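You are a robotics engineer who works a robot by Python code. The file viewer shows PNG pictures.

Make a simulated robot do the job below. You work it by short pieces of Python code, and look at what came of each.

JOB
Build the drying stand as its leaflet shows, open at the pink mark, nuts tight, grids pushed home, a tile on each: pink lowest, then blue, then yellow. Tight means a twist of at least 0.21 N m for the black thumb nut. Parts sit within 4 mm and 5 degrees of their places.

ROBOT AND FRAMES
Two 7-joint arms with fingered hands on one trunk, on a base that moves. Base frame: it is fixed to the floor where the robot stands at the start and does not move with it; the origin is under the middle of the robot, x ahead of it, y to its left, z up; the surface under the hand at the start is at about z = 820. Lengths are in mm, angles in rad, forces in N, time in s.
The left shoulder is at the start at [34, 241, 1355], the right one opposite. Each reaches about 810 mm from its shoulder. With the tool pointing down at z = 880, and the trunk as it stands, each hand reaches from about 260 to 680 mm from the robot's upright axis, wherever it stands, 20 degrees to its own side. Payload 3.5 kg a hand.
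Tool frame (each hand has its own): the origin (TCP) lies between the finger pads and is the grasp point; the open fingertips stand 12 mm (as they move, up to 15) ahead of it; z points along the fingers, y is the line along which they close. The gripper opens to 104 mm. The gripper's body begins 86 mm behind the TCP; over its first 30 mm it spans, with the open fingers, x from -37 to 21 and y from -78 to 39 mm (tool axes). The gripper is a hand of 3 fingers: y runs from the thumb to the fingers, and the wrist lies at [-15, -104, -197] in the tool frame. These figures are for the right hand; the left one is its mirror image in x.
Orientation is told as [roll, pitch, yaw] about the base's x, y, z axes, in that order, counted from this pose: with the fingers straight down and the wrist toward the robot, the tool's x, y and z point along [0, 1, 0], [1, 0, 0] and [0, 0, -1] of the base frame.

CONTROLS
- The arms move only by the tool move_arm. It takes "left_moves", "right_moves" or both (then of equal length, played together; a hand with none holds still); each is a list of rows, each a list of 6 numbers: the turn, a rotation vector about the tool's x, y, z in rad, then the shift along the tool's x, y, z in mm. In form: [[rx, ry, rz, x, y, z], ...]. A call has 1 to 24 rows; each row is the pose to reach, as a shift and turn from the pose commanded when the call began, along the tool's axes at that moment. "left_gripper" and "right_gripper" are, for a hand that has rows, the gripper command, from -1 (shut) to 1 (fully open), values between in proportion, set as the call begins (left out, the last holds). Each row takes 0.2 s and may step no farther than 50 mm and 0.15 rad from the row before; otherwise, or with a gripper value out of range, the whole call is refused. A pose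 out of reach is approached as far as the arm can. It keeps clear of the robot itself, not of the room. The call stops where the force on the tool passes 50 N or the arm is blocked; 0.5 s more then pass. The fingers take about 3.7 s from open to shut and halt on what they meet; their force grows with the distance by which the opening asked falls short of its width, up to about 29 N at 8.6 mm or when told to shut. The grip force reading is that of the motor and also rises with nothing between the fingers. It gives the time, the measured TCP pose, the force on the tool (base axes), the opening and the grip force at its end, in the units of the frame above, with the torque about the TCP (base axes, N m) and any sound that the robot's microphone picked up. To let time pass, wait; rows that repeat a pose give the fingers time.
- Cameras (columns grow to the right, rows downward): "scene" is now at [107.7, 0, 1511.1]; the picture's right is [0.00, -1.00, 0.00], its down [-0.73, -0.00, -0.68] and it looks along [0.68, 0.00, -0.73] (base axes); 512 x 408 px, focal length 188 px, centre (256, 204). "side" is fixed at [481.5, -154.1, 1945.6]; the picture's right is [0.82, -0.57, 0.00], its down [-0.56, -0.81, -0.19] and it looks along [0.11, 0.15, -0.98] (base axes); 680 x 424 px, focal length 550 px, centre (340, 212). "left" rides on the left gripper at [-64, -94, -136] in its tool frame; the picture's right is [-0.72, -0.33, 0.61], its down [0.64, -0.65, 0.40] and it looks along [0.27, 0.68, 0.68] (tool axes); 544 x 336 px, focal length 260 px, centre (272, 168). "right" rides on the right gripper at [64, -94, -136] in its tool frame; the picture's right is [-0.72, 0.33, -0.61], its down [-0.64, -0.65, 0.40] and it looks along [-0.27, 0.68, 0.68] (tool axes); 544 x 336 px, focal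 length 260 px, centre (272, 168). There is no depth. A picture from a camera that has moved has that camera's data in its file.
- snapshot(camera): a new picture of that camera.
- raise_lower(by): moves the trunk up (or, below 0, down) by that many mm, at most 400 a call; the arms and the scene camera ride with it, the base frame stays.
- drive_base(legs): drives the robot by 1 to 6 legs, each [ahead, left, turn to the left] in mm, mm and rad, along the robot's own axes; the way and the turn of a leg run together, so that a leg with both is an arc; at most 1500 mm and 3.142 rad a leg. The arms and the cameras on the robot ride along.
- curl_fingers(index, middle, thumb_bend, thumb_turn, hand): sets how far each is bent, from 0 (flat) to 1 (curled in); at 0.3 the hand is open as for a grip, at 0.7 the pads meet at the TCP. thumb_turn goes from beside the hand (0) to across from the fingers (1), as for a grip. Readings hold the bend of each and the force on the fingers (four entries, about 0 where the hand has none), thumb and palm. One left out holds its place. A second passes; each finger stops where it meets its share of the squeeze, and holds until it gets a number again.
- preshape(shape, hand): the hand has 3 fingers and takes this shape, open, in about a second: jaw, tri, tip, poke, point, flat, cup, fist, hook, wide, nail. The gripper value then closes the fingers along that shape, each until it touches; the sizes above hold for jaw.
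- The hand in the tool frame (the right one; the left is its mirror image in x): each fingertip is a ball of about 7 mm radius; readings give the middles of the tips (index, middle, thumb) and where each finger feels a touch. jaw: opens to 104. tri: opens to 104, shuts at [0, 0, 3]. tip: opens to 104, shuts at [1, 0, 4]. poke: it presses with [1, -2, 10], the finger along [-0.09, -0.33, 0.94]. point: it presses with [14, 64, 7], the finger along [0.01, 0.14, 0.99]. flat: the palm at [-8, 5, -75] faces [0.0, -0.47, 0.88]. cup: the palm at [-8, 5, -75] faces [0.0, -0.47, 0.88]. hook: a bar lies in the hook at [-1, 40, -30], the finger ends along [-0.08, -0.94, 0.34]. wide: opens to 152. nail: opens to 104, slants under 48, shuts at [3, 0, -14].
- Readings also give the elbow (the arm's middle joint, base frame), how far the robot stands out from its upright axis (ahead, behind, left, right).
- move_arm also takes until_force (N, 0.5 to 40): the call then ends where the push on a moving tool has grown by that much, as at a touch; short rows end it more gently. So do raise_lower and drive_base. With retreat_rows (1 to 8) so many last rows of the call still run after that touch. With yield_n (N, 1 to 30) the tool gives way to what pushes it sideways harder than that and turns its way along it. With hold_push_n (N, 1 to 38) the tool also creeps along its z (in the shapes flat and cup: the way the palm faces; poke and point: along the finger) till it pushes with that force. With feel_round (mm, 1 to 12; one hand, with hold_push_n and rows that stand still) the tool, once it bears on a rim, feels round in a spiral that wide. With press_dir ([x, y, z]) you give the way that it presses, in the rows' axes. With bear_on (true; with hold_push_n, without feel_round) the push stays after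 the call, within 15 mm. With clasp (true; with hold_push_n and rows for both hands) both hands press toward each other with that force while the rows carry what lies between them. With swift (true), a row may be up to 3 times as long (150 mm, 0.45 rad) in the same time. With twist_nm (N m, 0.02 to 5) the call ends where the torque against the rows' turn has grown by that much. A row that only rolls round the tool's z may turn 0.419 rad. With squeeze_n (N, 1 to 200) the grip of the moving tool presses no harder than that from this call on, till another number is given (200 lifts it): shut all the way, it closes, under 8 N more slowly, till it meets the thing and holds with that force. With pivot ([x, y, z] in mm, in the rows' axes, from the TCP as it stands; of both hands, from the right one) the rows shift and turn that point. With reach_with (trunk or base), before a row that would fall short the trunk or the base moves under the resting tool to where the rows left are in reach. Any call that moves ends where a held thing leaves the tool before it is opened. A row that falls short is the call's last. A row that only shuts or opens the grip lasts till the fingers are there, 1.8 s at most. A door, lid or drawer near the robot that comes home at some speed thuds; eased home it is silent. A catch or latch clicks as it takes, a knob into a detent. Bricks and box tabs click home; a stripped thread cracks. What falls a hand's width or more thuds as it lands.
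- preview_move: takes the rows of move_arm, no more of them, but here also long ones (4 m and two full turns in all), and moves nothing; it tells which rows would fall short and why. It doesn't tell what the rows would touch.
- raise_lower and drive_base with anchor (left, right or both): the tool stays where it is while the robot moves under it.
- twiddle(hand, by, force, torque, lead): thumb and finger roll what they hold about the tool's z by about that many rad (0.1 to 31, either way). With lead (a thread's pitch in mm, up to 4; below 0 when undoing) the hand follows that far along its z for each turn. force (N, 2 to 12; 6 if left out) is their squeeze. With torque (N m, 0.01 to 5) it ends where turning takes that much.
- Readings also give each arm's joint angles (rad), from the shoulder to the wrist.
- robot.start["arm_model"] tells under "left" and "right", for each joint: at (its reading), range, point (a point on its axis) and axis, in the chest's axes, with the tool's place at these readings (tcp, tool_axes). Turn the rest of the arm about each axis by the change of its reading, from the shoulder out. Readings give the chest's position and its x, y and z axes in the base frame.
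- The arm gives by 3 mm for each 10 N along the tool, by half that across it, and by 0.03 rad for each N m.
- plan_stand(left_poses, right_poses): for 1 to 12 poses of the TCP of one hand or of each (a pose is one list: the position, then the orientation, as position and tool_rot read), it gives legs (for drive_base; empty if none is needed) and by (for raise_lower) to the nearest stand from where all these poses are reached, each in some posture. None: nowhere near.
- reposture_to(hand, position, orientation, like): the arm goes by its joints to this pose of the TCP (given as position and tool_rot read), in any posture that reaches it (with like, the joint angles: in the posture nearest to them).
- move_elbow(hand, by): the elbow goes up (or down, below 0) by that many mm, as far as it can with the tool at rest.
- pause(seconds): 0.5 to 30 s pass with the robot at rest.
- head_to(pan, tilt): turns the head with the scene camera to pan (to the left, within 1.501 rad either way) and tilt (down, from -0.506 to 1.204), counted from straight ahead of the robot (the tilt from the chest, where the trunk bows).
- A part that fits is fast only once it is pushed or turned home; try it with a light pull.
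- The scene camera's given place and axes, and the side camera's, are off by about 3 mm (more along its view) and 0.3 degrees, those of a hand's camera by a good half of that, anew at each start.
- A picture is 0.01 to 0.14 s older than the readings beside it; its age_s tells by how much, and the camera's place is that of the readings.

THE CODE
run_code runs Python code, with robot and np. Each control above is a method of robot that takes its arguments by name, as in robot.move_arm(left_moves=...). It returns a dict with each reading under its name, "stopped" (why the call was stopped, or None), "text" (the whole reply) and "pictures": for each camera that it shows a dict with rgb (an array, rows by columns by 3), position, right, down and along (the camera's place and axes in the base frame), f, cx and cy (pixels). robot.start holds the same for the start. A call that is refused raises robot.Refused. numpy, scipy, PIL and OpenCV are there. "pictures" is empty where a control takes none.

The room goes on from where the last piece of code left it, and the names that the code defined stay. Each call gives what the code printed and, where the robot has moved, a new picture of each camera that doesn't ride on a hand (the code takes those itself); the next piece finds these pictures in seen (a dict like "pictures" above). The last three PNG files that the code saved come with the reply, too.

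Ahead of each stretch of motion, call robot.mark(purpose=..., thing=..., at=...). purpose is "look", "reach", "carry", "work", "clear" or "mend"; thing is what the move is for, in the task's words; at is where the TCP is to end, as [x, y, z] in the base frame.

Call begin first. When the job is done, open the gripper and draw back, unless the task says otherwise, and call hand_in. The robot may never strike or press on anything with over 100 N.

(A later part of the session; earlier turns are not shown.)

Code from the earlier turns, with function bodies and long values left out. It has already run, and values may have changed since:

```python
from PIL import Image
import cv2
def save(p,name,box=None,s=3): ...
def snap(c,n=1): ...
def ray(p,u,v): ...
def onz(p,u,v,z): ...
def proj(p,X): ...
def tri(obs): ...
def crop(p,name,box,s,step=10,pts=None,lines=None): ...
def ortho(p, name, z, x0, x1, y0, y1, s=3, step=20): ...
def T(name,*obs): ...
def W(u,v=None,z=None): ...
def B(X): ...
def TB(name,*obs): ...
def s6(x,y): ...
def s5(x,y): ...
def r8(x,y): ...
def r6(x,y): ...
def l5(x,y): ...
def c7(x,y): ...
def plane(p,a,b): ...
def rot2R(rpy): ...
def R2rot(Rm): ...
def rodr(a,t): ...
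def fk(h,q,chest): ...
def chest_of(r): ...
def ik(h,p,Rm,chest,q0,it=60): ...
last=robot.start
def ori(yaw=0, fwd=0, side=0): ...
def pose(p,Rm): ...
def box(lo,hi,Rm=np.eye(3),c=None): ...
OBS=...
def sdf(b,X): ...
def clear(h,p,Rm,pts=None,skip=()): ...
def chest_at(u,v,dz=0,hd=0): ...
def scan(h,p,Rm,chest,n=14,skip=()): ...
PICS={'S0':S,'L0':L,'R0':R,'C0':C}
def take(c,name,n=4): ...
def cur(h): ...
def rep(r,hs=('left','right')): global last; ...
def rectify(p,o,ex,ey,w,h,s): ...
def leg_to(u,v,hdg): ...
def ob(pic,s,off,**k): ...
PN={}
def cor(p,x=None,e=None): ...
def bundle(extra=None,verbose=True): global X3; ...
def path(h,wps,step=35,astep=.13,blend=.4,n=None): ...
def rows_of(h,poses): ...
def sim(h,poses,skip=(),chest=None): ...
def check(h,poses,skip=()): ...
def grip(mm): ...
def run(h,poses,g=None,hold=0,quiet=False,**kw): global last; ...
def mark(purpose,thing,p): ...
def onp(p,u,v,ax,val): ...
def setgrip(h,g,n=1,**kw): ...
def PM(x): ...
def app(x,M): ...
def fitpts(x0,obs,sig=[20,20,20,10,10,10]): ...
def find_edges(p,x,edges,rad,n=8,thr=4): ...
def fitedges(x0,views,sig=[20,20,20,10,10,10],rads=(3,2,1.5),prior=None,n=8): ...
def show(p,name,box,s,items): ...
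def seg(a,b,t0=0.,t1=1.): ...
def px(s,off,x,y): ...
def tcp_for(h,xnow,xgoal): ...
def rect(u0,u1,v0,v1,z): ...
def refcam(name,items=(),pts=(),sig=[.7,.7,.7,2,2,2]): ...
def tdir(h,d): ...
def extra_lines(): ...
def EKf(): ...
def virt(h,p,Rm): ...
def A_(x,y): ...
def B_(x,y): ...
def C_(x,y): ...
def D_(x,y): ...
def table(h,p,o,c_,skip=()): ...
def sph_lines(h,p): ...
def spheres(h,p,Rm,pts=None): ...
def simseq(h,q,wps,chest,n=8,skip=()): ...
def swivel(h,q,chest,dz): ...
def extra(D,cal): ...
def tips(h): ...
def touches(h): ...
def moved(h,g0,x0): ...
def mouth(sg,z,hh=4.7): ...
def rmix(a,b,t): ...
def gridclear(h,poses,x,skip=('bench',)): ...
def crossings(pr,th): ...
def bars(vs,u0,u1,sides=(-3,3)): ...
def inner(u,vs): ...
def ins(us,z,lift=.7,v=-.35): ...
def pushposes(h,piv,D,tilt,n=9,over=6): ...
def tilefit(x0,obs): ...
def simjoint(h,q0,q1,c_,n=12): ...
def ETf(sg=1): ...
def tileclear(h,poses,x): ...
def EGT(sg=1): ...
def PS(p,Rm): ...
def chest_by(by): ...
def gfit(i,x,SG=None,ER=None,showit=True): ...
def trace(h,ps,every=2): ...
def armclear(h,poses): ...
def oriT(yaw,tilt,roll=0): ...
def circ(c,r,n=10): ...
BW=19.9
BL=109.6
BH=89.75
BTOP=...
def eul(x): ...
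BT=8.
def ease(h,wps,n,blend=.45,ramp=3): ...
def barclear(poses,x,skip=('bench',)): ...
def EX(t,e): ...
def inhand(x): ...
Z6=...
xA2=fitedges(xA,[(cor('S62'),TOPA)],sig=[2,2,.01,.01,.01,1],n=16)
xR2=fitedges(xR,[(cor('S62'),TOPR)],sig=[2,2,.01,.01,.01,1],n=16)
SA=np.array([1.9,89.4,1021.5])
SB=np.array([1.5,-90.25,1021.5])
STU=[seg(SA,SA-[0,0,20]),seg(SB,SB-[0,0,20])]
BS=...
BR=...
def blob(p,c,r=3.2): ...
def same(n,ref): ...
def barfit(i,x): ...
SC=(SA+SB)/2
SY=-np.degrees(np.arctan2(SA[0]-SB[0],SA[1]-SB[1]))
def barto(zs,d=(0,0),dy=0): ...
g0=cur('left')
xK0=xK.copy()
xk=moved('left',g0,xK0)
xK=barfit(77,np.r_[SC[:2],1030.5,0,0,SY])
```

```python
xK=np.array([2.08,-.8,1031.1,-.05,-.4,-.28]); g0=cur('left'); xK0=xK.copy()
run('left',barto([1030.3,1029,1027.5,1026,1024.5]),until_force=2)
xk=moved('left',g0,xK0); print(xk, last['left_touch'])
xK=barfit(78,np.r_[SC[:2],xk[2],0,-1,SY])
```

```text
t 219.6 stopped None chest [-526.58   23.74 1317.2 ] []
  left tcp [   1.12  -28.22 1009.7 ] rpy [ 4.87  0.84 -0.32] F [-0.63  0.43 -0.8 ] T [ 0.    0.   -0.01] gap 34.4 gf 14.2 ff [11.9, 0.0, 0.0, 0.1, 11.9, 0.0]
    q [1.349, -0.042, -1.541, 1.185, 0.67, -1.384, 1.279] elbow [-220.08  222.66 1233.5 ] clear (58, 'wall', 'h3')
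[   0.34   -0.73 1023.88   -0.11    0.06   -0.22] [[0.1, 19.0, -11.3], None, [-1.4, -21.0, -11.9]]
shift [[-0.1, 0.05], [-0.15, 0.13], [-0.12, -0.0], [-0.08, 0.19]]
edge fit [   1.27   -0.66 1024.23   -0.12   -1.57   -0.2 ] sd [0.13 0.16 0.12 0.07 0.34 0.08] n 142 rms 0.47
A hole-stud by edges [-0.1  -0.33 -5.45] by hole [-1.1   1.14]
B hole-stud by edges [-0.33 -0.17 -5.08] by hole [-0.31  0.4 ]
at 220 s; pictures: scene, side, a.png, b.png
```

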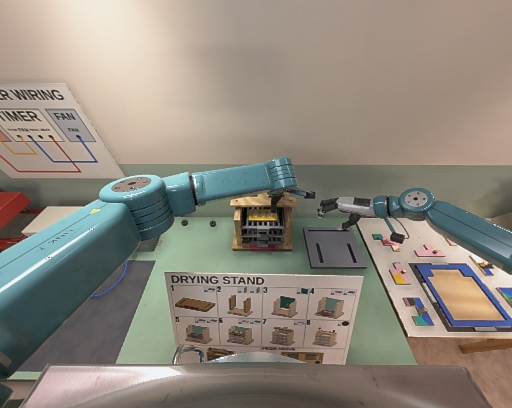

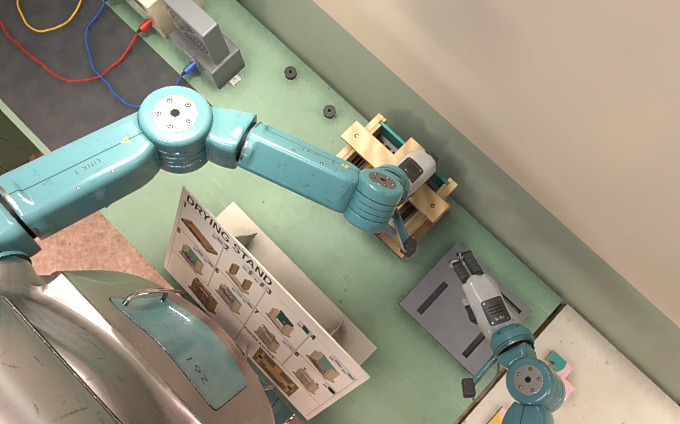

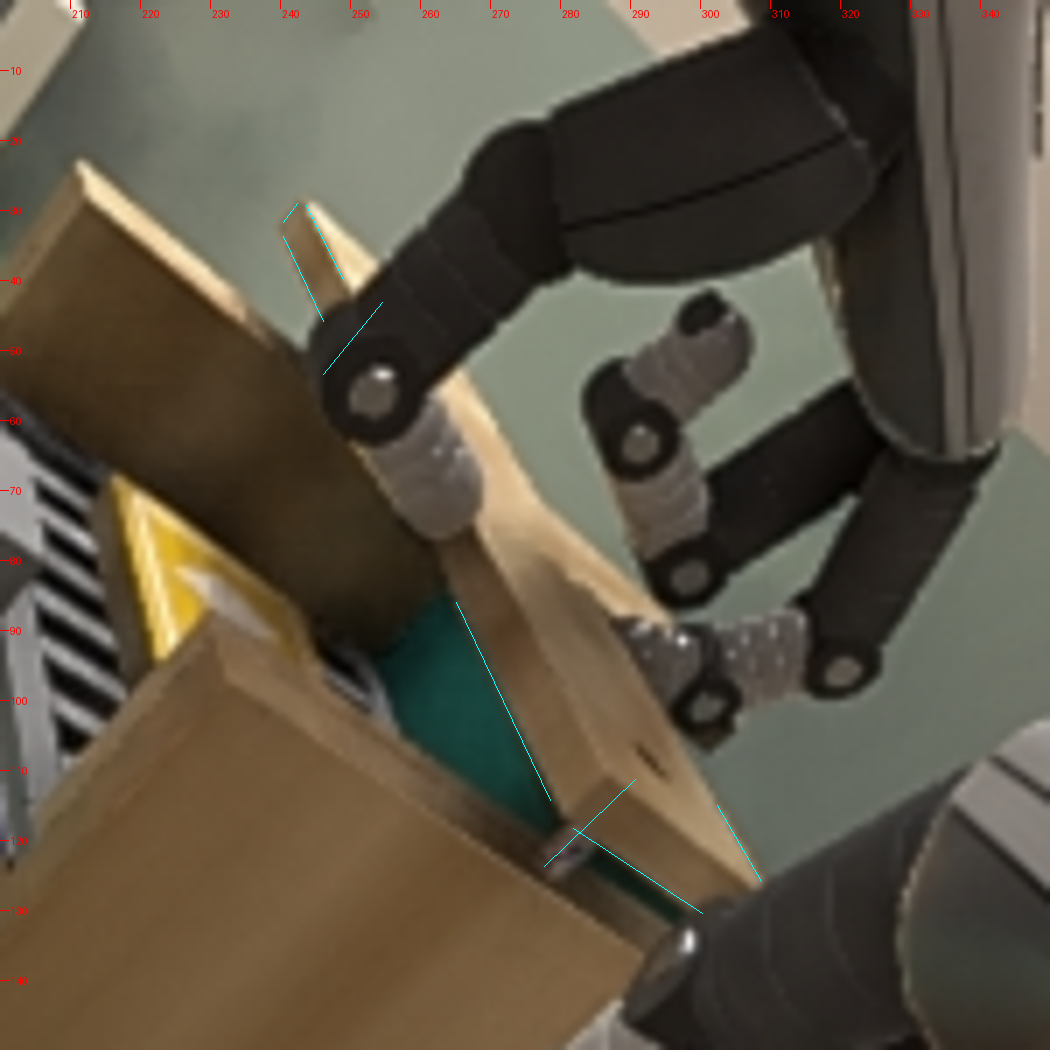

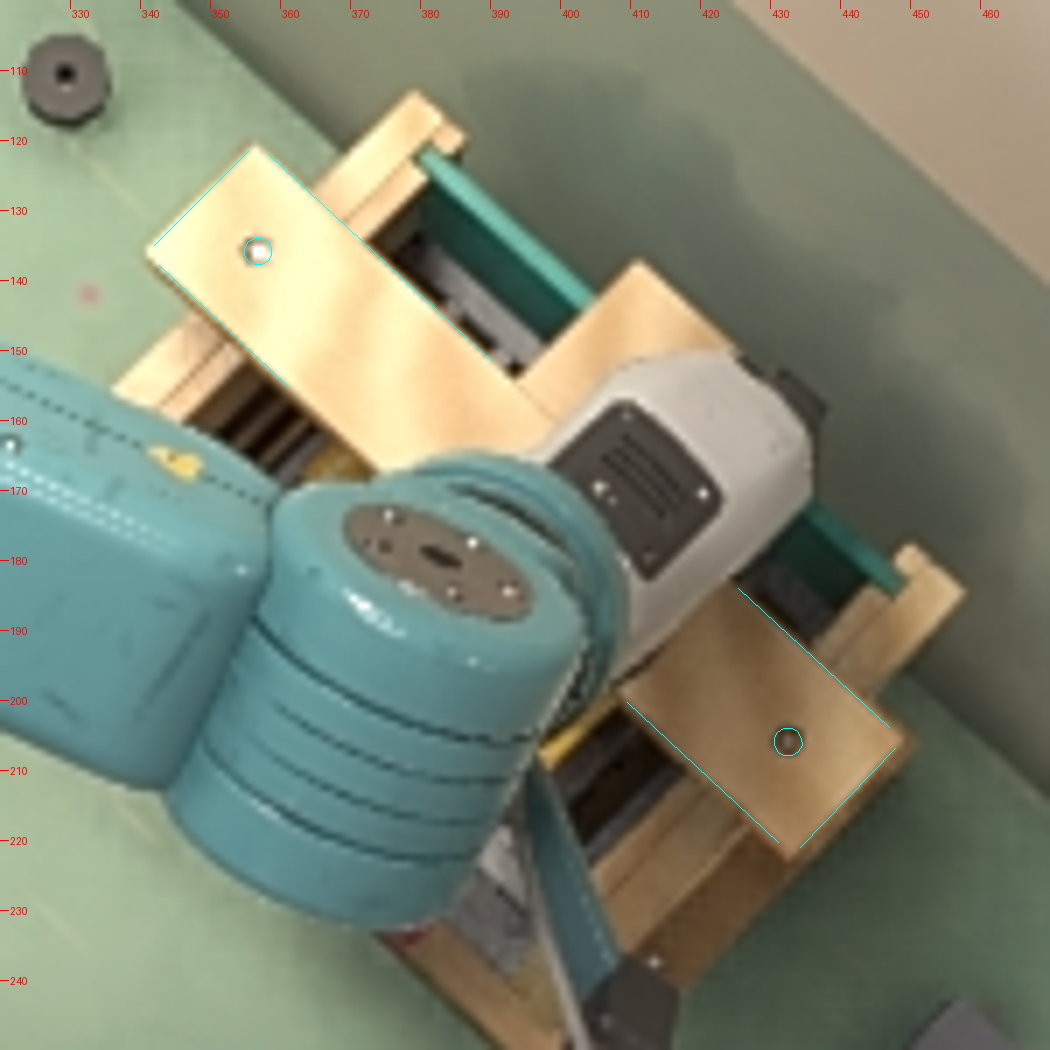

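```python
xK=np.array([1.45,-.6,1024.2,-.1,-.1,-.18]); g0=cur('left'); xK0=xK.copy()
run('left',barto([1021,1017,1013.5,1011,1009.5,1008,1006.8]),until_force=3)
xk=moved('left',g0,xK0); print(xk, last['left_touch'],touches('left'))
xK=barfit(79,np.r_[SC[:2],xk[2],0,-.5,SY])
take('left','L79'); show(cor('L79'),'c.png',(100,60,460,336),3.5,[])
```

```text
t 221.6 stopped stopped in row 7 (left hand): the force on the tool changed by as much as was asked; the commanded pose now lies on the row's line, as far along as the tool got chest [-526.78   23.78 1317.2 ] []
  left tcp [  1.67 -27.   995.7 ] rpy [ 5.39  0.83 -0.33] F [0.02 0.61 1.1 ] T [ 0.   -0.03 -0.03] gap 34.6 gf 14.3 ff [13.0, 0.1, 0.0, 0.1, 13.0, 0.1]
    q [1.325, -0.054, -1.553, 1.157, 0.649, -1.363, 1.279] elbow [-221.12  218.99 1228.7 ] clear (54, 'studB', 'thumb')
[   2.      0.48 1010.45    0.42   -0.1    -0.19] [[0.5, 18.9, -10.7], None, [-1.1, -21.2, -10.3]] [array([  20.7,  -27.6, 1006.1]), None, array([ -19.4,  -29. , 1006.2])]
shift [[0.02, 0.02], [-0.09, 0.18], [-0.0, 0.08], [0.04, 0.25]]
edge fit [   1.04   -0.39 1010.16    0.39   -2.27   -0.19] sd [0.13 0.16 0.14 0.09 0.39 0.08] n 141 rms 0.47
A hole-stud by edges [ -0.26   0.01 -18.71] by hole [-0.64  0.03]
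B hole-stud by edges [ -0.43   0.16 -19.96] by hole [-0.89  2.28]
at 222 s; pictures: scene, side, a.png, b.png, c.png
```

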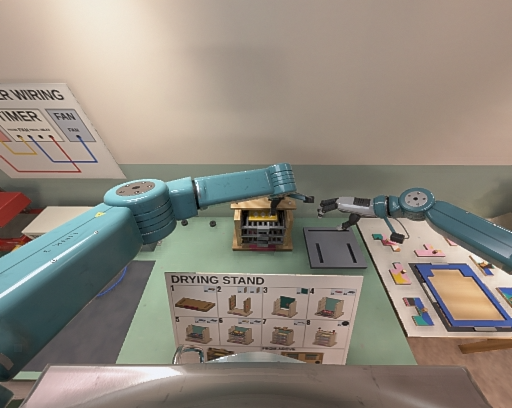

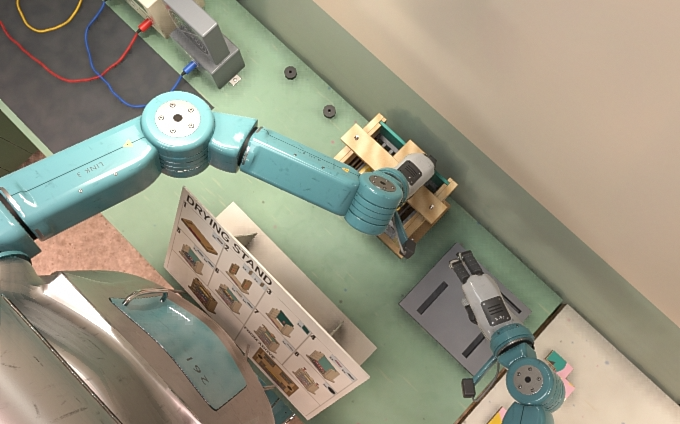

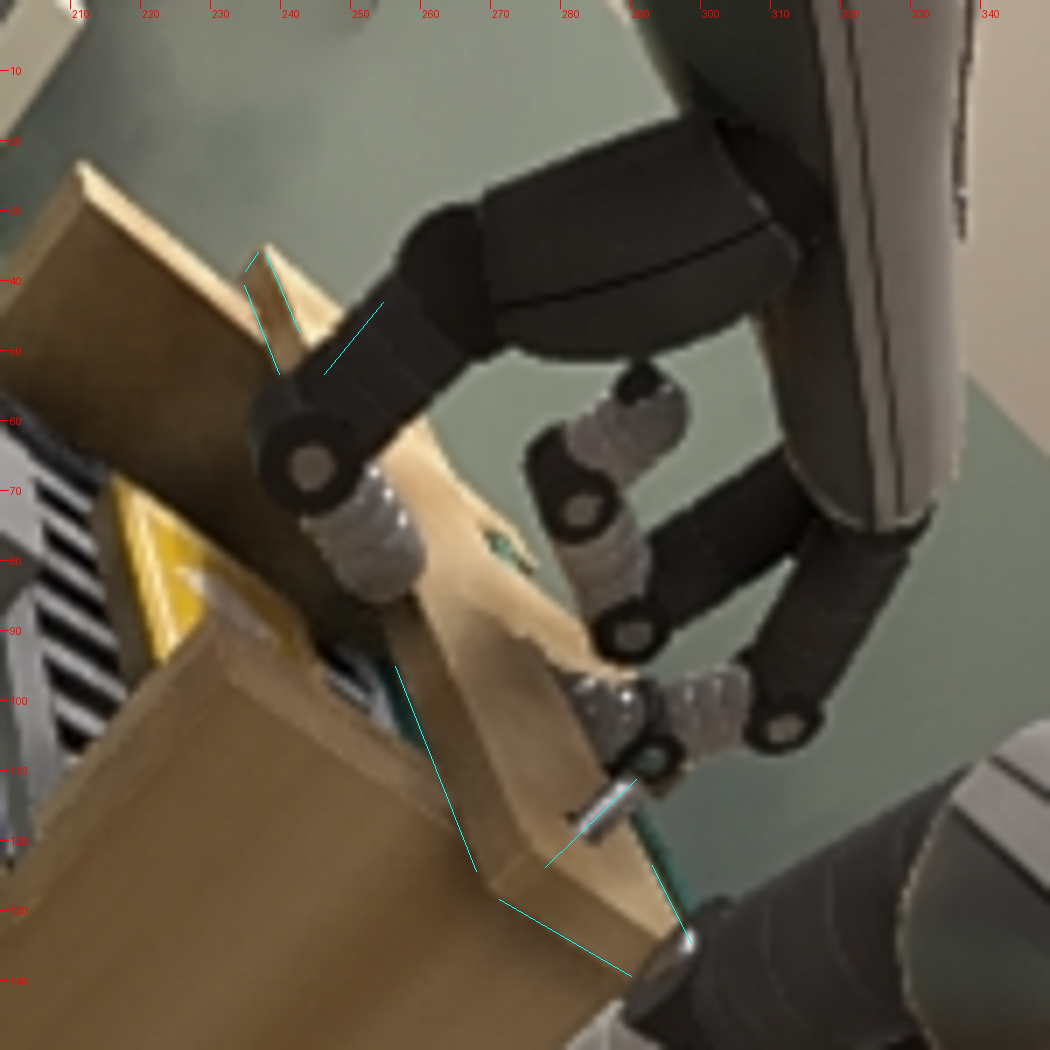

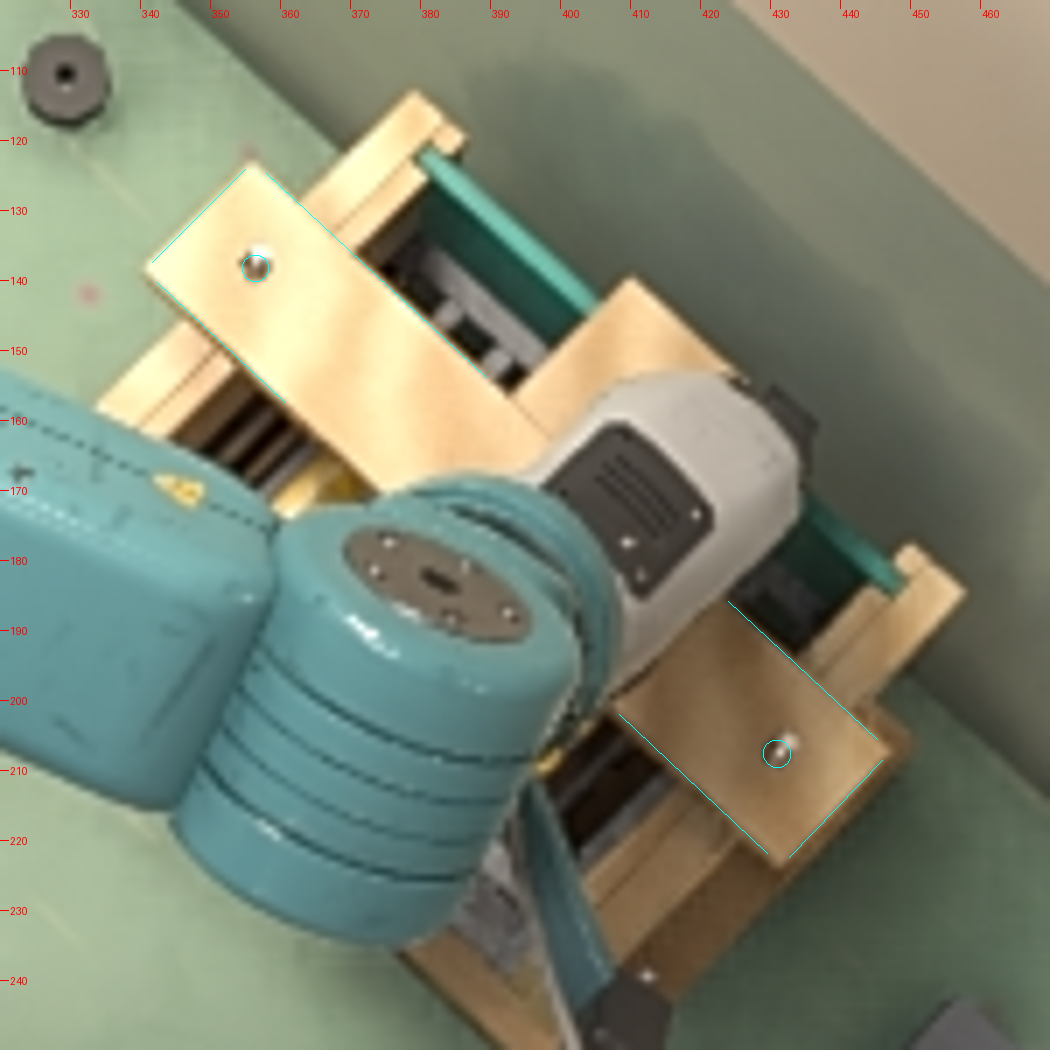

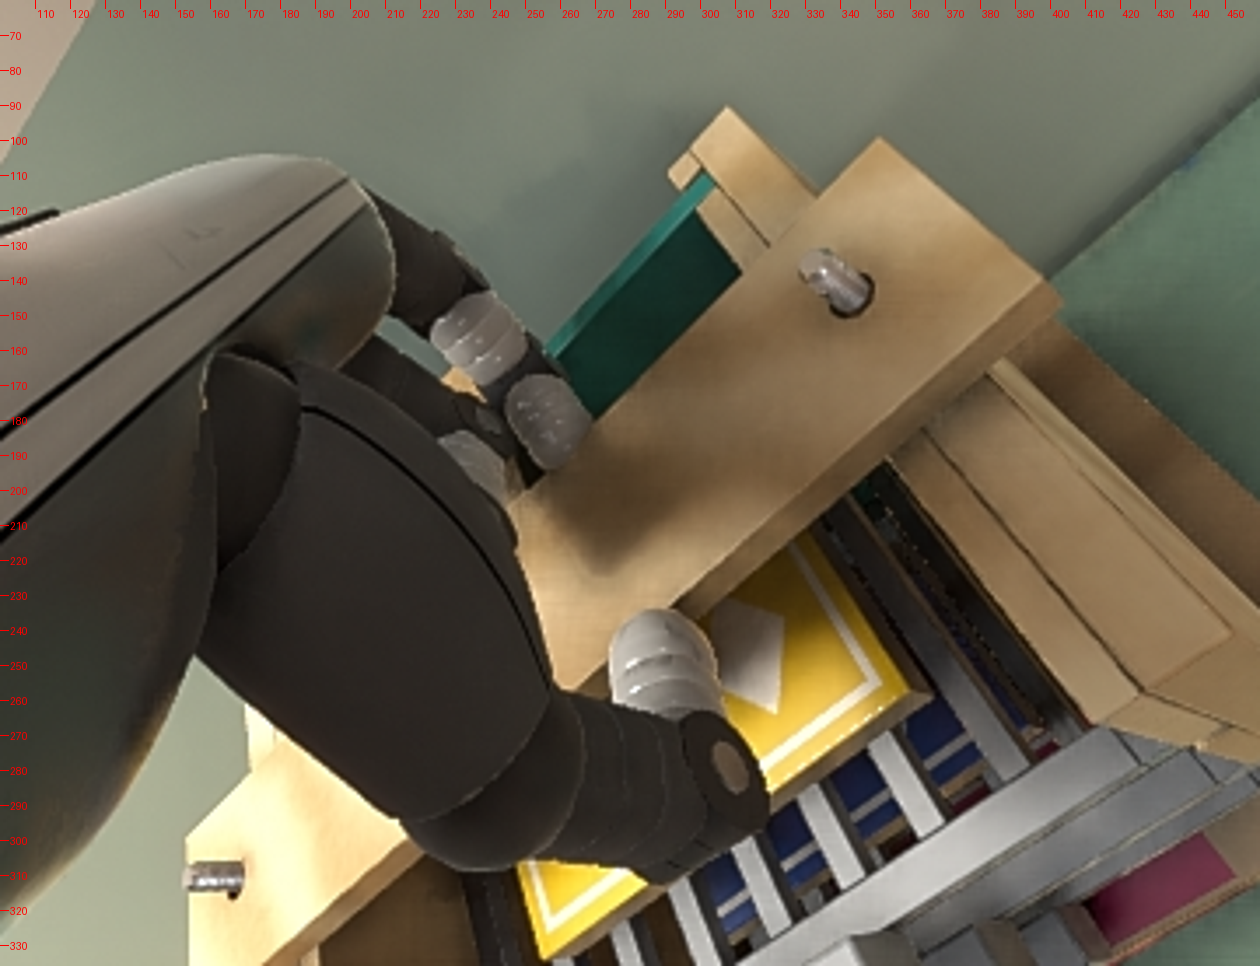

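```python
p,Rm=cur('left'); p=B(p)
mark('clear','top bar',[-8,-10,1055])
ps=[(W(p),Rm)]*2+[(W(p+[0,0,d]),Rm) for d in (1,8,22)]+[(W(p+[-4,6,42]),ori(-2,0,3)),(W(np.array([-8,-10,1055.])),ori(-5,0,0))]
setgrip('left',grip(47)); print(touches('left'))
run('left',ps[3:])
take('right','R80'); same('R80','R75'); take('side','S80',8); take('left','L80')
show(cor('R80'),'a.png',(200,0,350,150),7,[(np.r_[SC[:2],1009.5,0,0,SY],BTOP),(Z6,STU)])
N1=np.array([50.7,209.8,828]); N2=np.array([56.3,332.2,828]); c=[]
for k,pp in PICS.items():
    if pp.get('cam') in('left','right'):
        q=cor(k)
        for N in(N1,N2):
            uv=proj(q,W(N)); dd=(W(N)-q['position'])@q['along']
            if dd>0 and 15<uv[0]<529 and 15<uv[1]<321: c.append((dd,k,uv))
c.sort(key=lambda a:a[0]); print([(round(a),k,uv.round()) for a,k,uv in c[:18]])
ims=[]
for dd,k,uv in c[:18]:
    r=int(26*260/dd); ims.append(np.array(Image.fromarray(PICS[k]['rgb']).crop((int(uv[0])-r,int(uv[1])-r,int(uv[0])+r,int(uv[1])+r)).resize((220,220),Image.BICUBIC)))
while len(ims)<18: ims.append(ims[-1]*0)
Image.fromarray(np.vstack([np.hstack(ims[i:i+6]) for i in(0,6,12)])).save('b.png')
```

```text
t 223.1 stopped None chest [-526.68   23.76 1317.2 ] []
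  left tcp [  1.67 -27.   995.7 ] rpy [ 5.39  0.83 -0.33] F [-0.02 -1.12  0.  ] T [ 0.    0.   -0.01] gap 47.1 gf 0.0 ff [0.1, 0.0, 0.0, 0.0, 0.0, 0.0]
    q [1.325, -0.054, -1.553, 1.157, 0.649, -1.363, 1.279] elbow [-221.12  218.99 1228.7 ] clear (54, 'studB', 'thumb')
[[-0.9, 29.4, -13.8], [9.5, -4.3, -48.1], [-0.6, -32.2, -14.1]] []
[]
t 224.3 stopped None chest [-526.8    23.68 1317.2 ] []
  left tcp [  -8.61   -9.97 1055.1 ] rpy [-0.06 -0.05 -4.72] F [-0.68 -1.39  0.1 ] T [ 0.01 -0.03  0.  ] gap 44.7 gf 0.0 ff [0.1, 0.0, 0.0, 0.1, 0.1, 0.0]
    q [1.377, 0.124, -1.452, 1.445, 0.705, -1.403, 1.255] elbow [-212.76  275.35 1242.3 ] clear (68, 'wall', 'h3')
shift [[0.08, 0.48], [-0.06, 0.44], [-0.06, 0.33], [-0.0, 0.57]]
[(252, 'R61', array([40., 83.])), (263, 'R60', array([40., 89.])), (278, 'L20', array([133., 282.])), (280, 'L21', array([134., 279.])), (298, 'L22', array([155., 283.])), (298, 'L33', array([157., 301.])), (306, 'L31', array([165., 300.])), (306, 'l32', array([165., 300.])), (331, 'L47', array([190., 304.])), (338, 'L46', array([198., 305.])), (341, 'L19', array([198., 289.])), (360, 'L26', array([207., 278.])), (366, 'R9', array([228., 187.])), (368, 'R8', array([230., 187.])), (377, 'R7', array([214., 184.])), (379, 'L34', array([229., 303.])), (385, 'L48', array([234., 304.])), (390, 'L28', array([231.,  31.]))]
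at 224 s; pictures: scene, side, a.png, b.png
```

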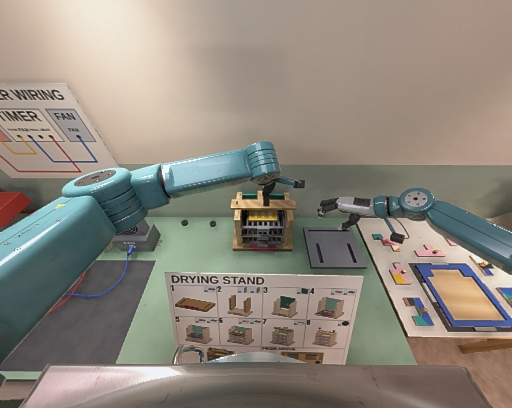

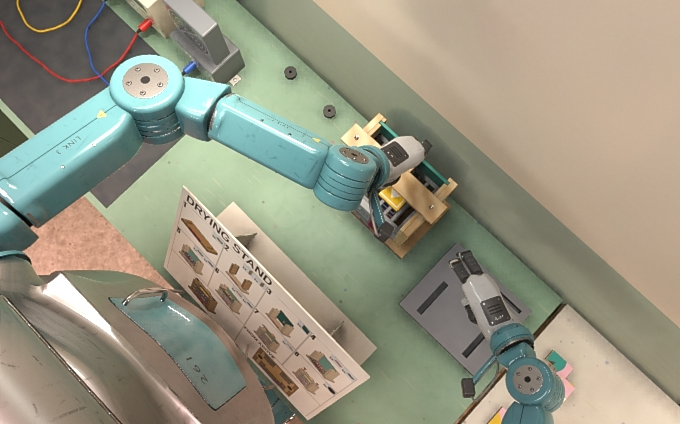

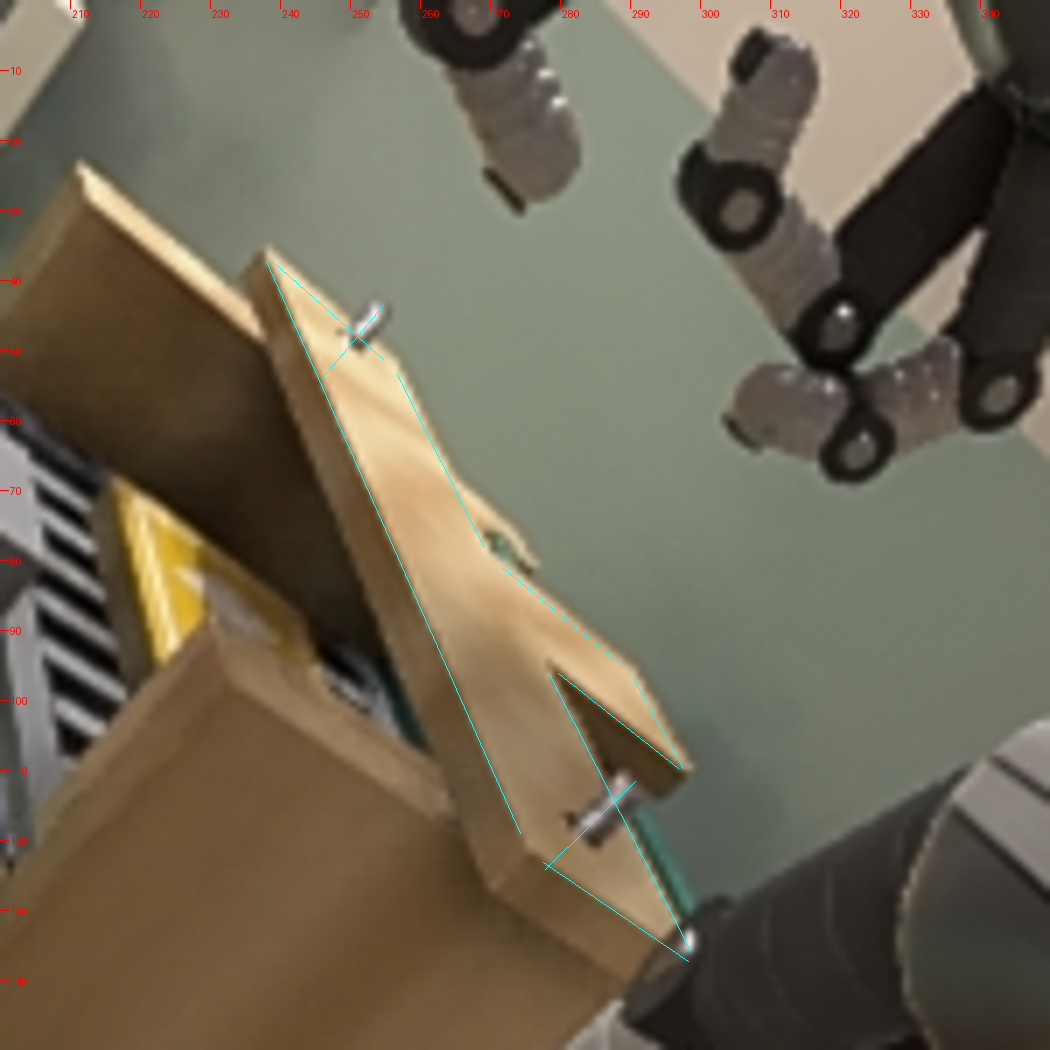

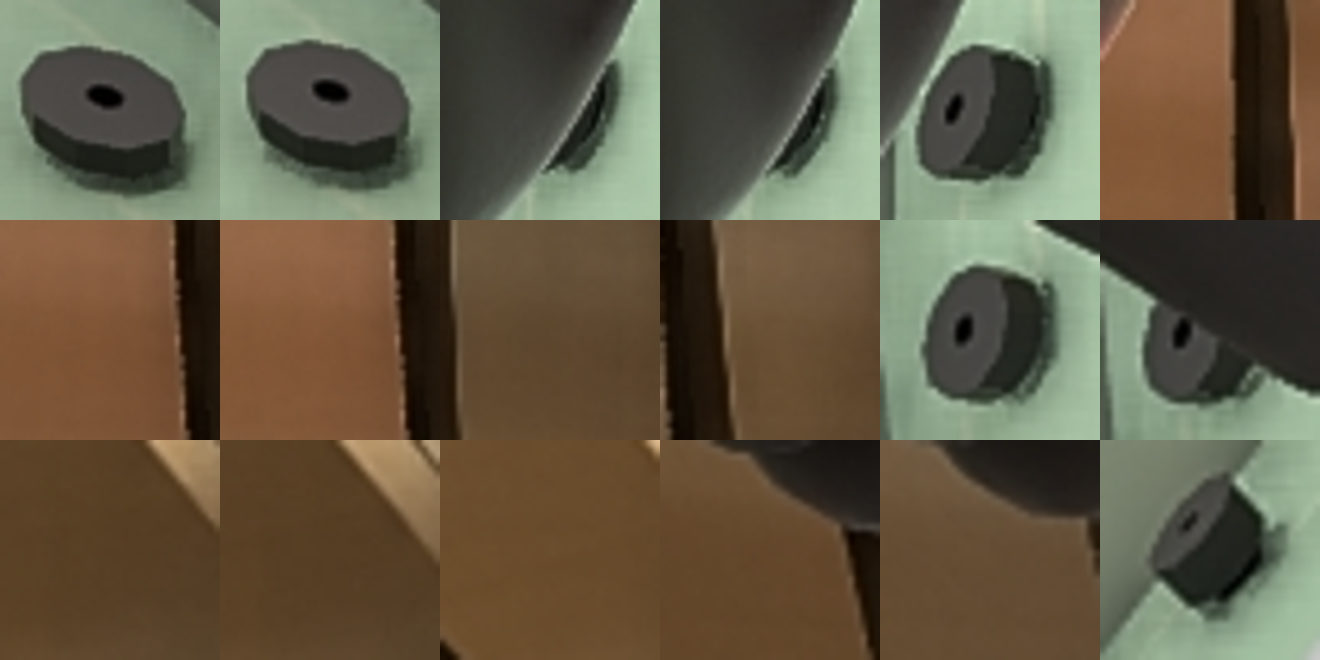

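```python
OBS['bar']=box([-19,-110,1001],[22,110,1009.5]); OBS['tab']=box([20,-21,1001],[67,20,1009.5])
def hole(k,X,r=None):
    q=cor(k); uv=proj(q,W(X)); dd=(W(X)-q['position'])@q['along']; r=r or max(2.6,4.8*q['f']/dd)
    g=(q['rgb'].astype(float)).mean(2); c=uv.copy(); n=int(r+4)
    for it in range(6):
        y,x=np.mgrid[int(c[1])-n:int(c[1])+n+1,int(c[0])-n:int(c[0])+n+1]; d=np.hypot(x+.5-c[0],y+.5-c[1]); v=g[y,x]; bg=np.percentile(v[d<r+1],70); w=np.clip(bg*.7-v,0,bg*.5)*(d<r)
        c=np.array([((x+.5)*w).sum(),((y+.5)*w).sum()])/w.sum()
    return (q,c[0],c[1])
N1=TB('n1',*[hole(k,np.array([50.7,209.8,836])) for k in('S80','R61','R60','L19')])
o=hole('S80',np.array([56.3,332.2,836])); N2=B(onz(o[0],o[1],o[2],N1[2])); print(N2)
FS=np.array([[-4,47,-33,9],[10,32,-28,9],[-8,28,-84,13],[14,28,-84,13],[0,-42,-12,9],[0,27,4,7],[0,-27,3,7]],float)
def fclear(poses,skip=('bench',)):
    return min((round(float((sdf(b,B(FS[:,:3]@R_.T+P_))-FS[:,3]).min()),1),k,i) for i,(P_,R_) in enumerate(poses) for k,b in OBS.items() if k not in skip)
q=np.array(last['left_joint angles'])
for by in (0,-45):
  c2=chest_by(by)
  for N,yaws in((N1,(-55,-70)),(N2,(60,75))):
    for yw in yaws:
        print(by,yw,fclear([(W(np.r_[N[:2],834]),ori(yw))]))
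        simseq('left',q,[(np.r_[N[0]-15,N[1],1040],ori(yw*.8)),(np.r_[N[:2],834],ori(yw))],c2)
```

```text
n1 [ 50.4  209.97 835.71] [array([-0.1,  0.4]), array([ 1.2, -1.1]), array([-0.3, -0.2]), array([ 0.6, -0.1])]
[ 55.68 332.47 835.71]
0 -55 (10.1, 'wall', 0)
   [  35.4   209.97 1040.  ] worst (23, 'wall', 'h3') end (23, 'wall', 'h3') err 0 q [ 1.35  0.71 -1.38  1.37  1.46 -0.89 -0.15] elbow z 1253
   [ 50.4  209.97 834.  ] worst (9, 'wall', 'h3') end (9, 'wall', 'h3') err 3 q [ 1.08  0.15 -1.16  0.2   1.87 -0.82 -1.36] elbow z 1169
0 -70 (14.9, 'wall', 0)
   [  35.4   209.97 1040.  ] worst (24, 'wall', 'h3') end (24, 'wall', 'h3') err 0 q [ 1.34  0.66 -1.34  1.25  1.65 -0.96 -0.52] elbow z 1251
   [ 50.4  209.97 834.  ] worst (11, 'wall', 'h3') end (11, 'wall', 'h3') err 223 q [ 1.16 -0.05 -1.12  0.03  1.99 -1.1  -1.85] elbow z 1194
0 60 (9.4, 'wall', 0)
   [  40.68  332.47 1040.  ] worst (30, 'wall', 'h3') end (30, 'wall', 'h3') err 0 q [ 1.32  0.68 -1.35  1.44  0.69 -1.57  1.58] elbow z 1246
   [ 55.68 332.47 834.  ] worst (18, 'wall', 'h3') end (18, 'wall', 'h3') err 0 q [ 1.07  0.24 -1.42  0.55  0.54 -1.11  1.72] elbow z 1161
0 75 (17.3, 'wall', 0)
   [  40.68  332.47 1040.  ] worst (33, 'wall', 'h3') end (33, 'wall', 'h3') err 0 q [ 1.32  0.6  -1.33  1.35  0.68 -1.69  1.72] elbow z 1243
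   [ 55.68 332.47 834.  ] worst (-10, 'wall', 'cam') end (-10, 'wall', 'cam') err 24 q [ 1.1   0.2  -1.52  0.52  0.65 -1.26  1.94] elbow z 1167
-45 -55 (10.1, 'wall', 0)
   [  35.4   209.97 1040.  ] worst (23, 'wall', 'h3') end (23, 'wall', 'h3') err 0 q [ 1.41  0.74 -1.33  1.45  1.45 -1.   -0.1 ] elbow z 1223
   [ 50.4  209.97 834.  ] worst (9, 'wall', 'h3') end (9, 'wall', 'h3') err 0 q [ 1.09  0.43 -1.27  0.78  1.7  -0.78 -0.91] elbow z 1128
-45 -70 (14.9, 'wall', 0)
   [  35.4   209.97 1040.  ] worst (24, 'wall', 'h3') end (24, 'wall', 'h3') err 0 q [ 1.41  0.7  -1.3   1.33  1.63 -1.05 -0.44] elbow z 1222
   [ 50.4  209.97 834.  ] worst (11, 'wall', 'h3') end (11, 'wall', 'h3') err 0 q [ 1.16  0.21 -1.19  0.28  1.87 -1.03 -1.48] elbow z 1142
-45 60 (9.4, 'wall', 0)
   [  40.68  332.47 1040.  ] worst (30, 'wall', 'h3') end (30, 'wall', 'h3') err 0 q [ 1.4   0.71 -1.31  1.52  0.73 -1.67  1.55] elbow z 1218
   [ 55.68 332.47 834.  ] worst (18, 'wall', 'h3') end (18, 'wall', 'h3') err 0 q [ 1.12  0.41 -1.41  0.92  0.55 -1.31  1.78] elbow z 1131
-45 75 (17.3, 'wall', 0)
   [  40.68  332.47 1040.  ] worst (33, 'wall', 'h3') end (33, 'wall', 'h3') err 0 q [ 1.4   0.63 -1.3   1.43  0.72 -1.79  1.7 ] elbow z 1216
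   [ 55.68 332.47 834.  ] worst (-10, 'wall', 'cam') end (-10, 'wall', 'cam') err 0 q [ 1.15  0.26 -1.38  0.66  0.57 -1.39  1.9 ] elbow z 1134
at 224 s; pictures: none, as the robot has not moved
```

```python
mark('reach','black thumb nut',np.r_[N1[:2],834])
rep(robot.preshape(shape='tip',hand='left'),('left',))
oN=ori(-55,0)
ps=path('left',[((5,120,1060),ori(-30)),((34,210,1000),oN)],step=42,astep=.14)
s,t=check('left',ps); print(fclear(ps))
if s[0]>15 and fclear(ps)[0]>12 and t.startswith('every'):
    run('left',ps,g=grip(39),squeeze_n=8)
    rep(robot.raise_lower(by=-40,anchor='right')); print(last['left_fingertips'])
    ps=path('left',[((42,210,900),oN),((47,210,862),oN)],step=30)+[(W(np.r_[N1[:2],834]),oN)]
    check('left',ps); sim('left',ps,skip=('wall',)); print(fclear(ps))
take('left','L81'); crop(cor('L81'),'a.png',(0,0,544,336),2,20,pts=W(np.array([N1,N2])),lines=[W(np.array([[101,100,820],[101,400,820.]]))])
```

```text
t 225.2 stopped None chest [-526.68   23.76 1317.2 ] []
  left tcp [  -8.98  -10.81 1054.4 ] rpy [ 0.06  0.05 -4.72] F [ 0.18  0.37 -1.2 ] T [ 0.01 -0.01 -0.01] gap 92.1 gf 0.0 ff [0.1, 0.1, 0.0, 0.0, 0.0, 0.1]
    q [1.375, 0.124, -1.454, 1.443, 0.705, -1.403, 1.253] elbow [-212.76  275.35 1242.3 ] clear (68, 'wall', 'h3')
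left rows 8 worst (25, 'wall', 'h3', 7) ikerr 0.1 q [ 1.28  0.65 -1.37  1.21  1.63 -0.88 -0.54] elbow [-263.45  424.57 1234.  ]
preview: every row is in reach
left fingertips at the last pose, as now bent (base frame): [[734.0, 172.0, 998.0], [695.0, 222.0, 1046.0], [649.0, 253.0, 997.0]]
(26.5, 'wall', 7)
t 227.6 stopped None chest [-526.7    23.66 1317.5 ] []
  left tcp [ 35.73 210.31 999.3 ] rpy [ -0.25  -0.04 -54.85] F [-0.8   0.06 -0.1 ] T [0.01 0.04 0.  ] gap 39.1 gf 0.1 ff [0.0, 0.1, 0.0, 0.0, 0.0, 0.0]
    q [1.258, 0.642, -1.333, 1.203, 1.618, -0.897, -0.548] elbow [-260.55  423.11 1233.3 ] clear (23, 'wall', 'h3')
t 228.9 stopped None chest [-519.09   23.48 1277.6 ] []
  left tcp [ 34.51 208.82 960.  ] rpy [ -0.29   0.01 -54.85] F [-0.14 -0.18  0.8 ] T [ 0.01  0.01 -0.01] gap 39.1 gf 0.1 ff [0.0, 0.0, 0.1, 0.1, 0.0, 0.0]
    q [1.0, 0.545, -0.803, 1.255, 1.26, -1.162, -0.559] elbow [-272.84  402.31 1131.2 ] clear (24, 'wall', 'h3')
  right tcp [ -55.17 -216.86  989.2 ] rpy [18.01 -9.48 63.3 ] F [ 0.45  0.22 -0.2 ] T [0.   0.   0.03] gap 55.6 gf 0.0 ff [0.0, 0.0, 0.0, 0.1, 0.0, 0.1]
    q [0.859, 1.103, -0.984, 1.669, 2.026, -0.724, -1.005] elbow [-374.59 -474.59 1176.  ] clear (120, 'bar', 'h3')
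[[-0.3, 27.2, 4.3], [8.4, -4.7, -47.2], [-0.1, -26.4, 3.1]]
left rows 6 worst (9, 'wall', 'h3', 5) ikerr 0.0 q [ 0.95  0.34 -0.81  0.75  1.31 -0.94 -0.95] elbow [-264.34  345.3  1103.27]
preview: every row is in reach
left fingertips at the last pose, as now bent (base frame): [[726.0, 198.0, 829.0], [710.0, 226.0, 880.0], [688.0, 236.0, 831.0]]
left rows 6 worst (65, 'leaflet', 'upper', 5) ikerr 0.0 q [ 0.95  0.34 -0.81  0.75  1.31 -0.94 -0.95] elbow [-264.34  345.3  1103.27]
(10.1, 'wall', 5)
at 229 s; pictures: scene, side, a.png
```

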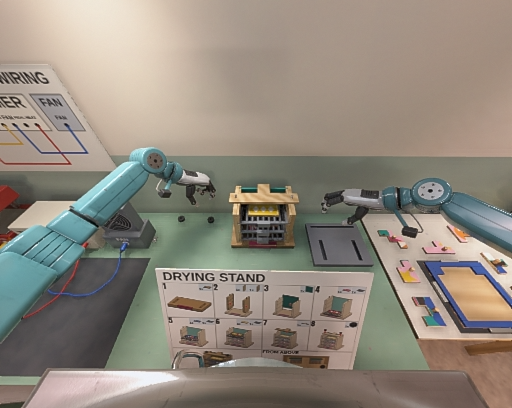

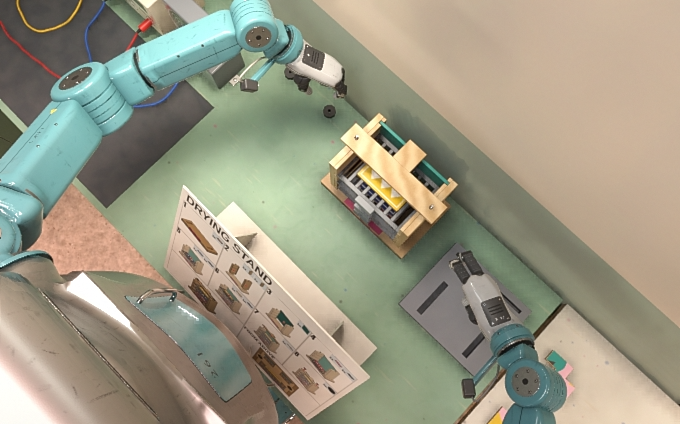

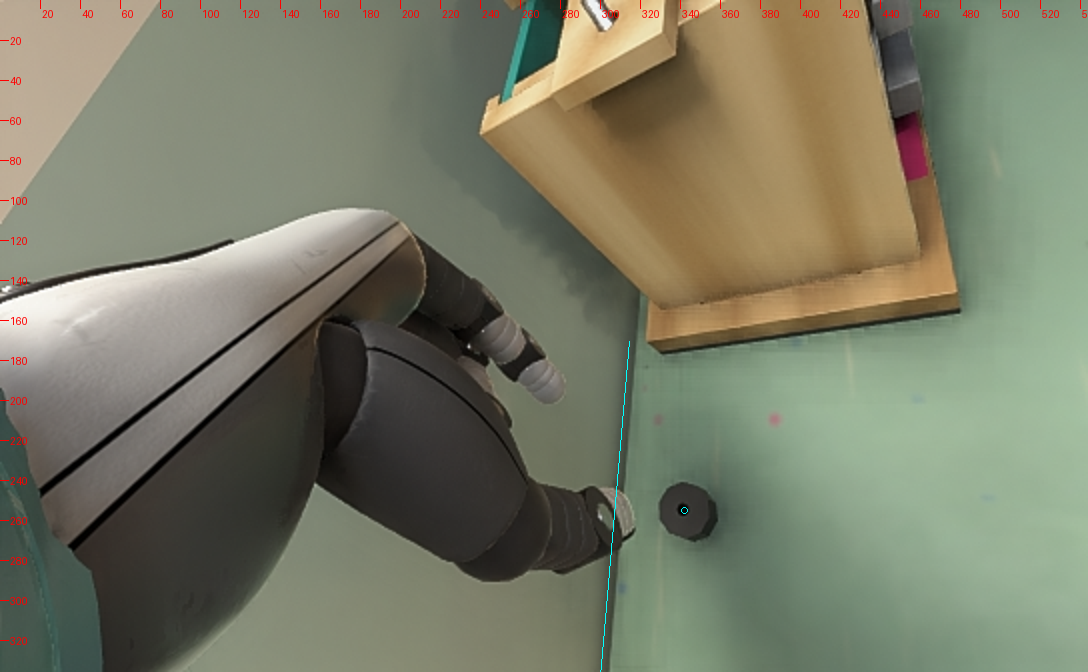

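```python
c_=chest_of(last); q=np.array(last['left_joint angles'])
CW=[(np.r_[N1[:2],834],oN),((35,210,1000),oN),((5,130,1068),ori(-35)),((1.5,-90,1062),ori(-10)),((1.5,-90,1025),ori(-10))]
simseq('left',q,CW,c_,skip=('wall',))
q2=swivel('left',q,c_,50); simseq('left',q2,CW,c_,skip=('wall',))
```

```text
[ 50.4  209.97 834.  ] worst (65, 'leaflet', 'upper') end (65, 'leaflet', 'upper') err 0 q [ 0.95  0.34 -0.81  0.76  1.31 -0.94 -0.95] elbow z 1103
   [  35  210 1000] worst (71, 'fan', 'fore') end (97, 'bar', 'h3') err 0 q [ 1.06  0.56 -0.8   1.31  1.27 -1.24 -0.5 ] elbow z 1146
   [   5  130 1068] worst (95, 'bar', 'h3') end (112, 'studA', 'h3') err 0 q [ 1.13  0.49 -0.86  1.67  0.94 -1.4   0.27] elbow z 1156
   [   1.5  -90.  1062. ] worst (38, 'leaflet', 'upper') end (48, 'leaflet', 'upper') err 0 q [ 1.27 -0.19 -1.08  1.18  0.45 -1.53  0.92] elbow z 1183
   [   1.5  -90.  1025. ] worst (29, 'leaflet', 'elbow') end (29, 'leaflet', 'elbow') err 0 q [ 1.21 -0.18 -1.12  1.16  0.42 -1.46  0.94] elbow z 1165
   [ 50.4  209.97 834.  ] worst (67, 'fan', 'fore') end (67, 'fan', 'fore') err 0 q [ 1.07  0.41 -1.21  0.76  1.66 -0.79 -0.93] elbow z 1128
   [  35  210 1000] worst (70, 'fan', 'fore') end (97, 'bar', 'h3') err 0 q [ 1.3   0.68 -1.25  1.31  1.56 -1.   -0.46] elbow z 1199
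   [   5  130 1068] worst (95, 'bar', 'h3') end (112, 'studA', 'h3') err 0 q [ 1.44  0.63 -1.32  1.67  1.16 -1.12  0.44] elbow z 1230
   [   1.5  -90.  1062. ] worst (96, 'studB', 'thumb') end (96, 'studB', 'thumb') err 0 q [ 1.51 -0.12 -1.43  1.18  0.8  -1.38  1.13] elbow z 1238
   [   1.5  -90.  1025. ] worst (60, 'studB', 'thumb') end (60, 'studB', 'thumb') err 0 q [ 1.44 -0.12 -1.47  1.16  0.75 -1.32  1.16] elbow z 1219
at 229 s; pictures: none, as the robot has not moved
```

```python
ps=path('left',[((42,210,890),oN),((47,210,858),oN)],step=28)
run('left',ps)
take('left','L82'); o=hole('L82',N1); Nl=B(onz(o[0],o[1],o[2],N1[2])); print(Nl,tips('left'))
crop(cor('L82'),'a.png',(180,100,400,300),5,10,lines=[W(np.array(e)) for e in circ(Nl,14,24)+circ(Nl-[0,0,12],14,24)])
take('side','S82'); crop(cor('S82'),'b.png',(260,30,400,170),7,10,lines=[W(np.array([[101,100,z],[101,400,z]])) for z in (820,890,940)])
```

```text
t 230.4 stopped None chest [-518.78   23.52 1277.5 ] []
  left tcp [ 48.45 210.74 857.  ] rpy [  0.14   0.1  -55.43] F [-0.18  0.14  0.1 ] T [-0.01 -0.03  0.01] gap 39.1 gf 0.1 ff [0.1, 0.0, 0.0, 0.1, 0.0, 0.1]
    q [0.942, 0.387, -0.805, 0.876, 1.285, -0.99, -0.862] elbow [-269.46  358.81 1107.1 ] clear (10, 'wall', 'h3')
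[ 51.4  208.8  835.71] [[ 63.63 188.18 852.62]
 [ 52.78 219.26 904.21]
 [ 33.38 232.43 853.98]]
at 230 s; pictures: scene, side, a.png, b.png
```

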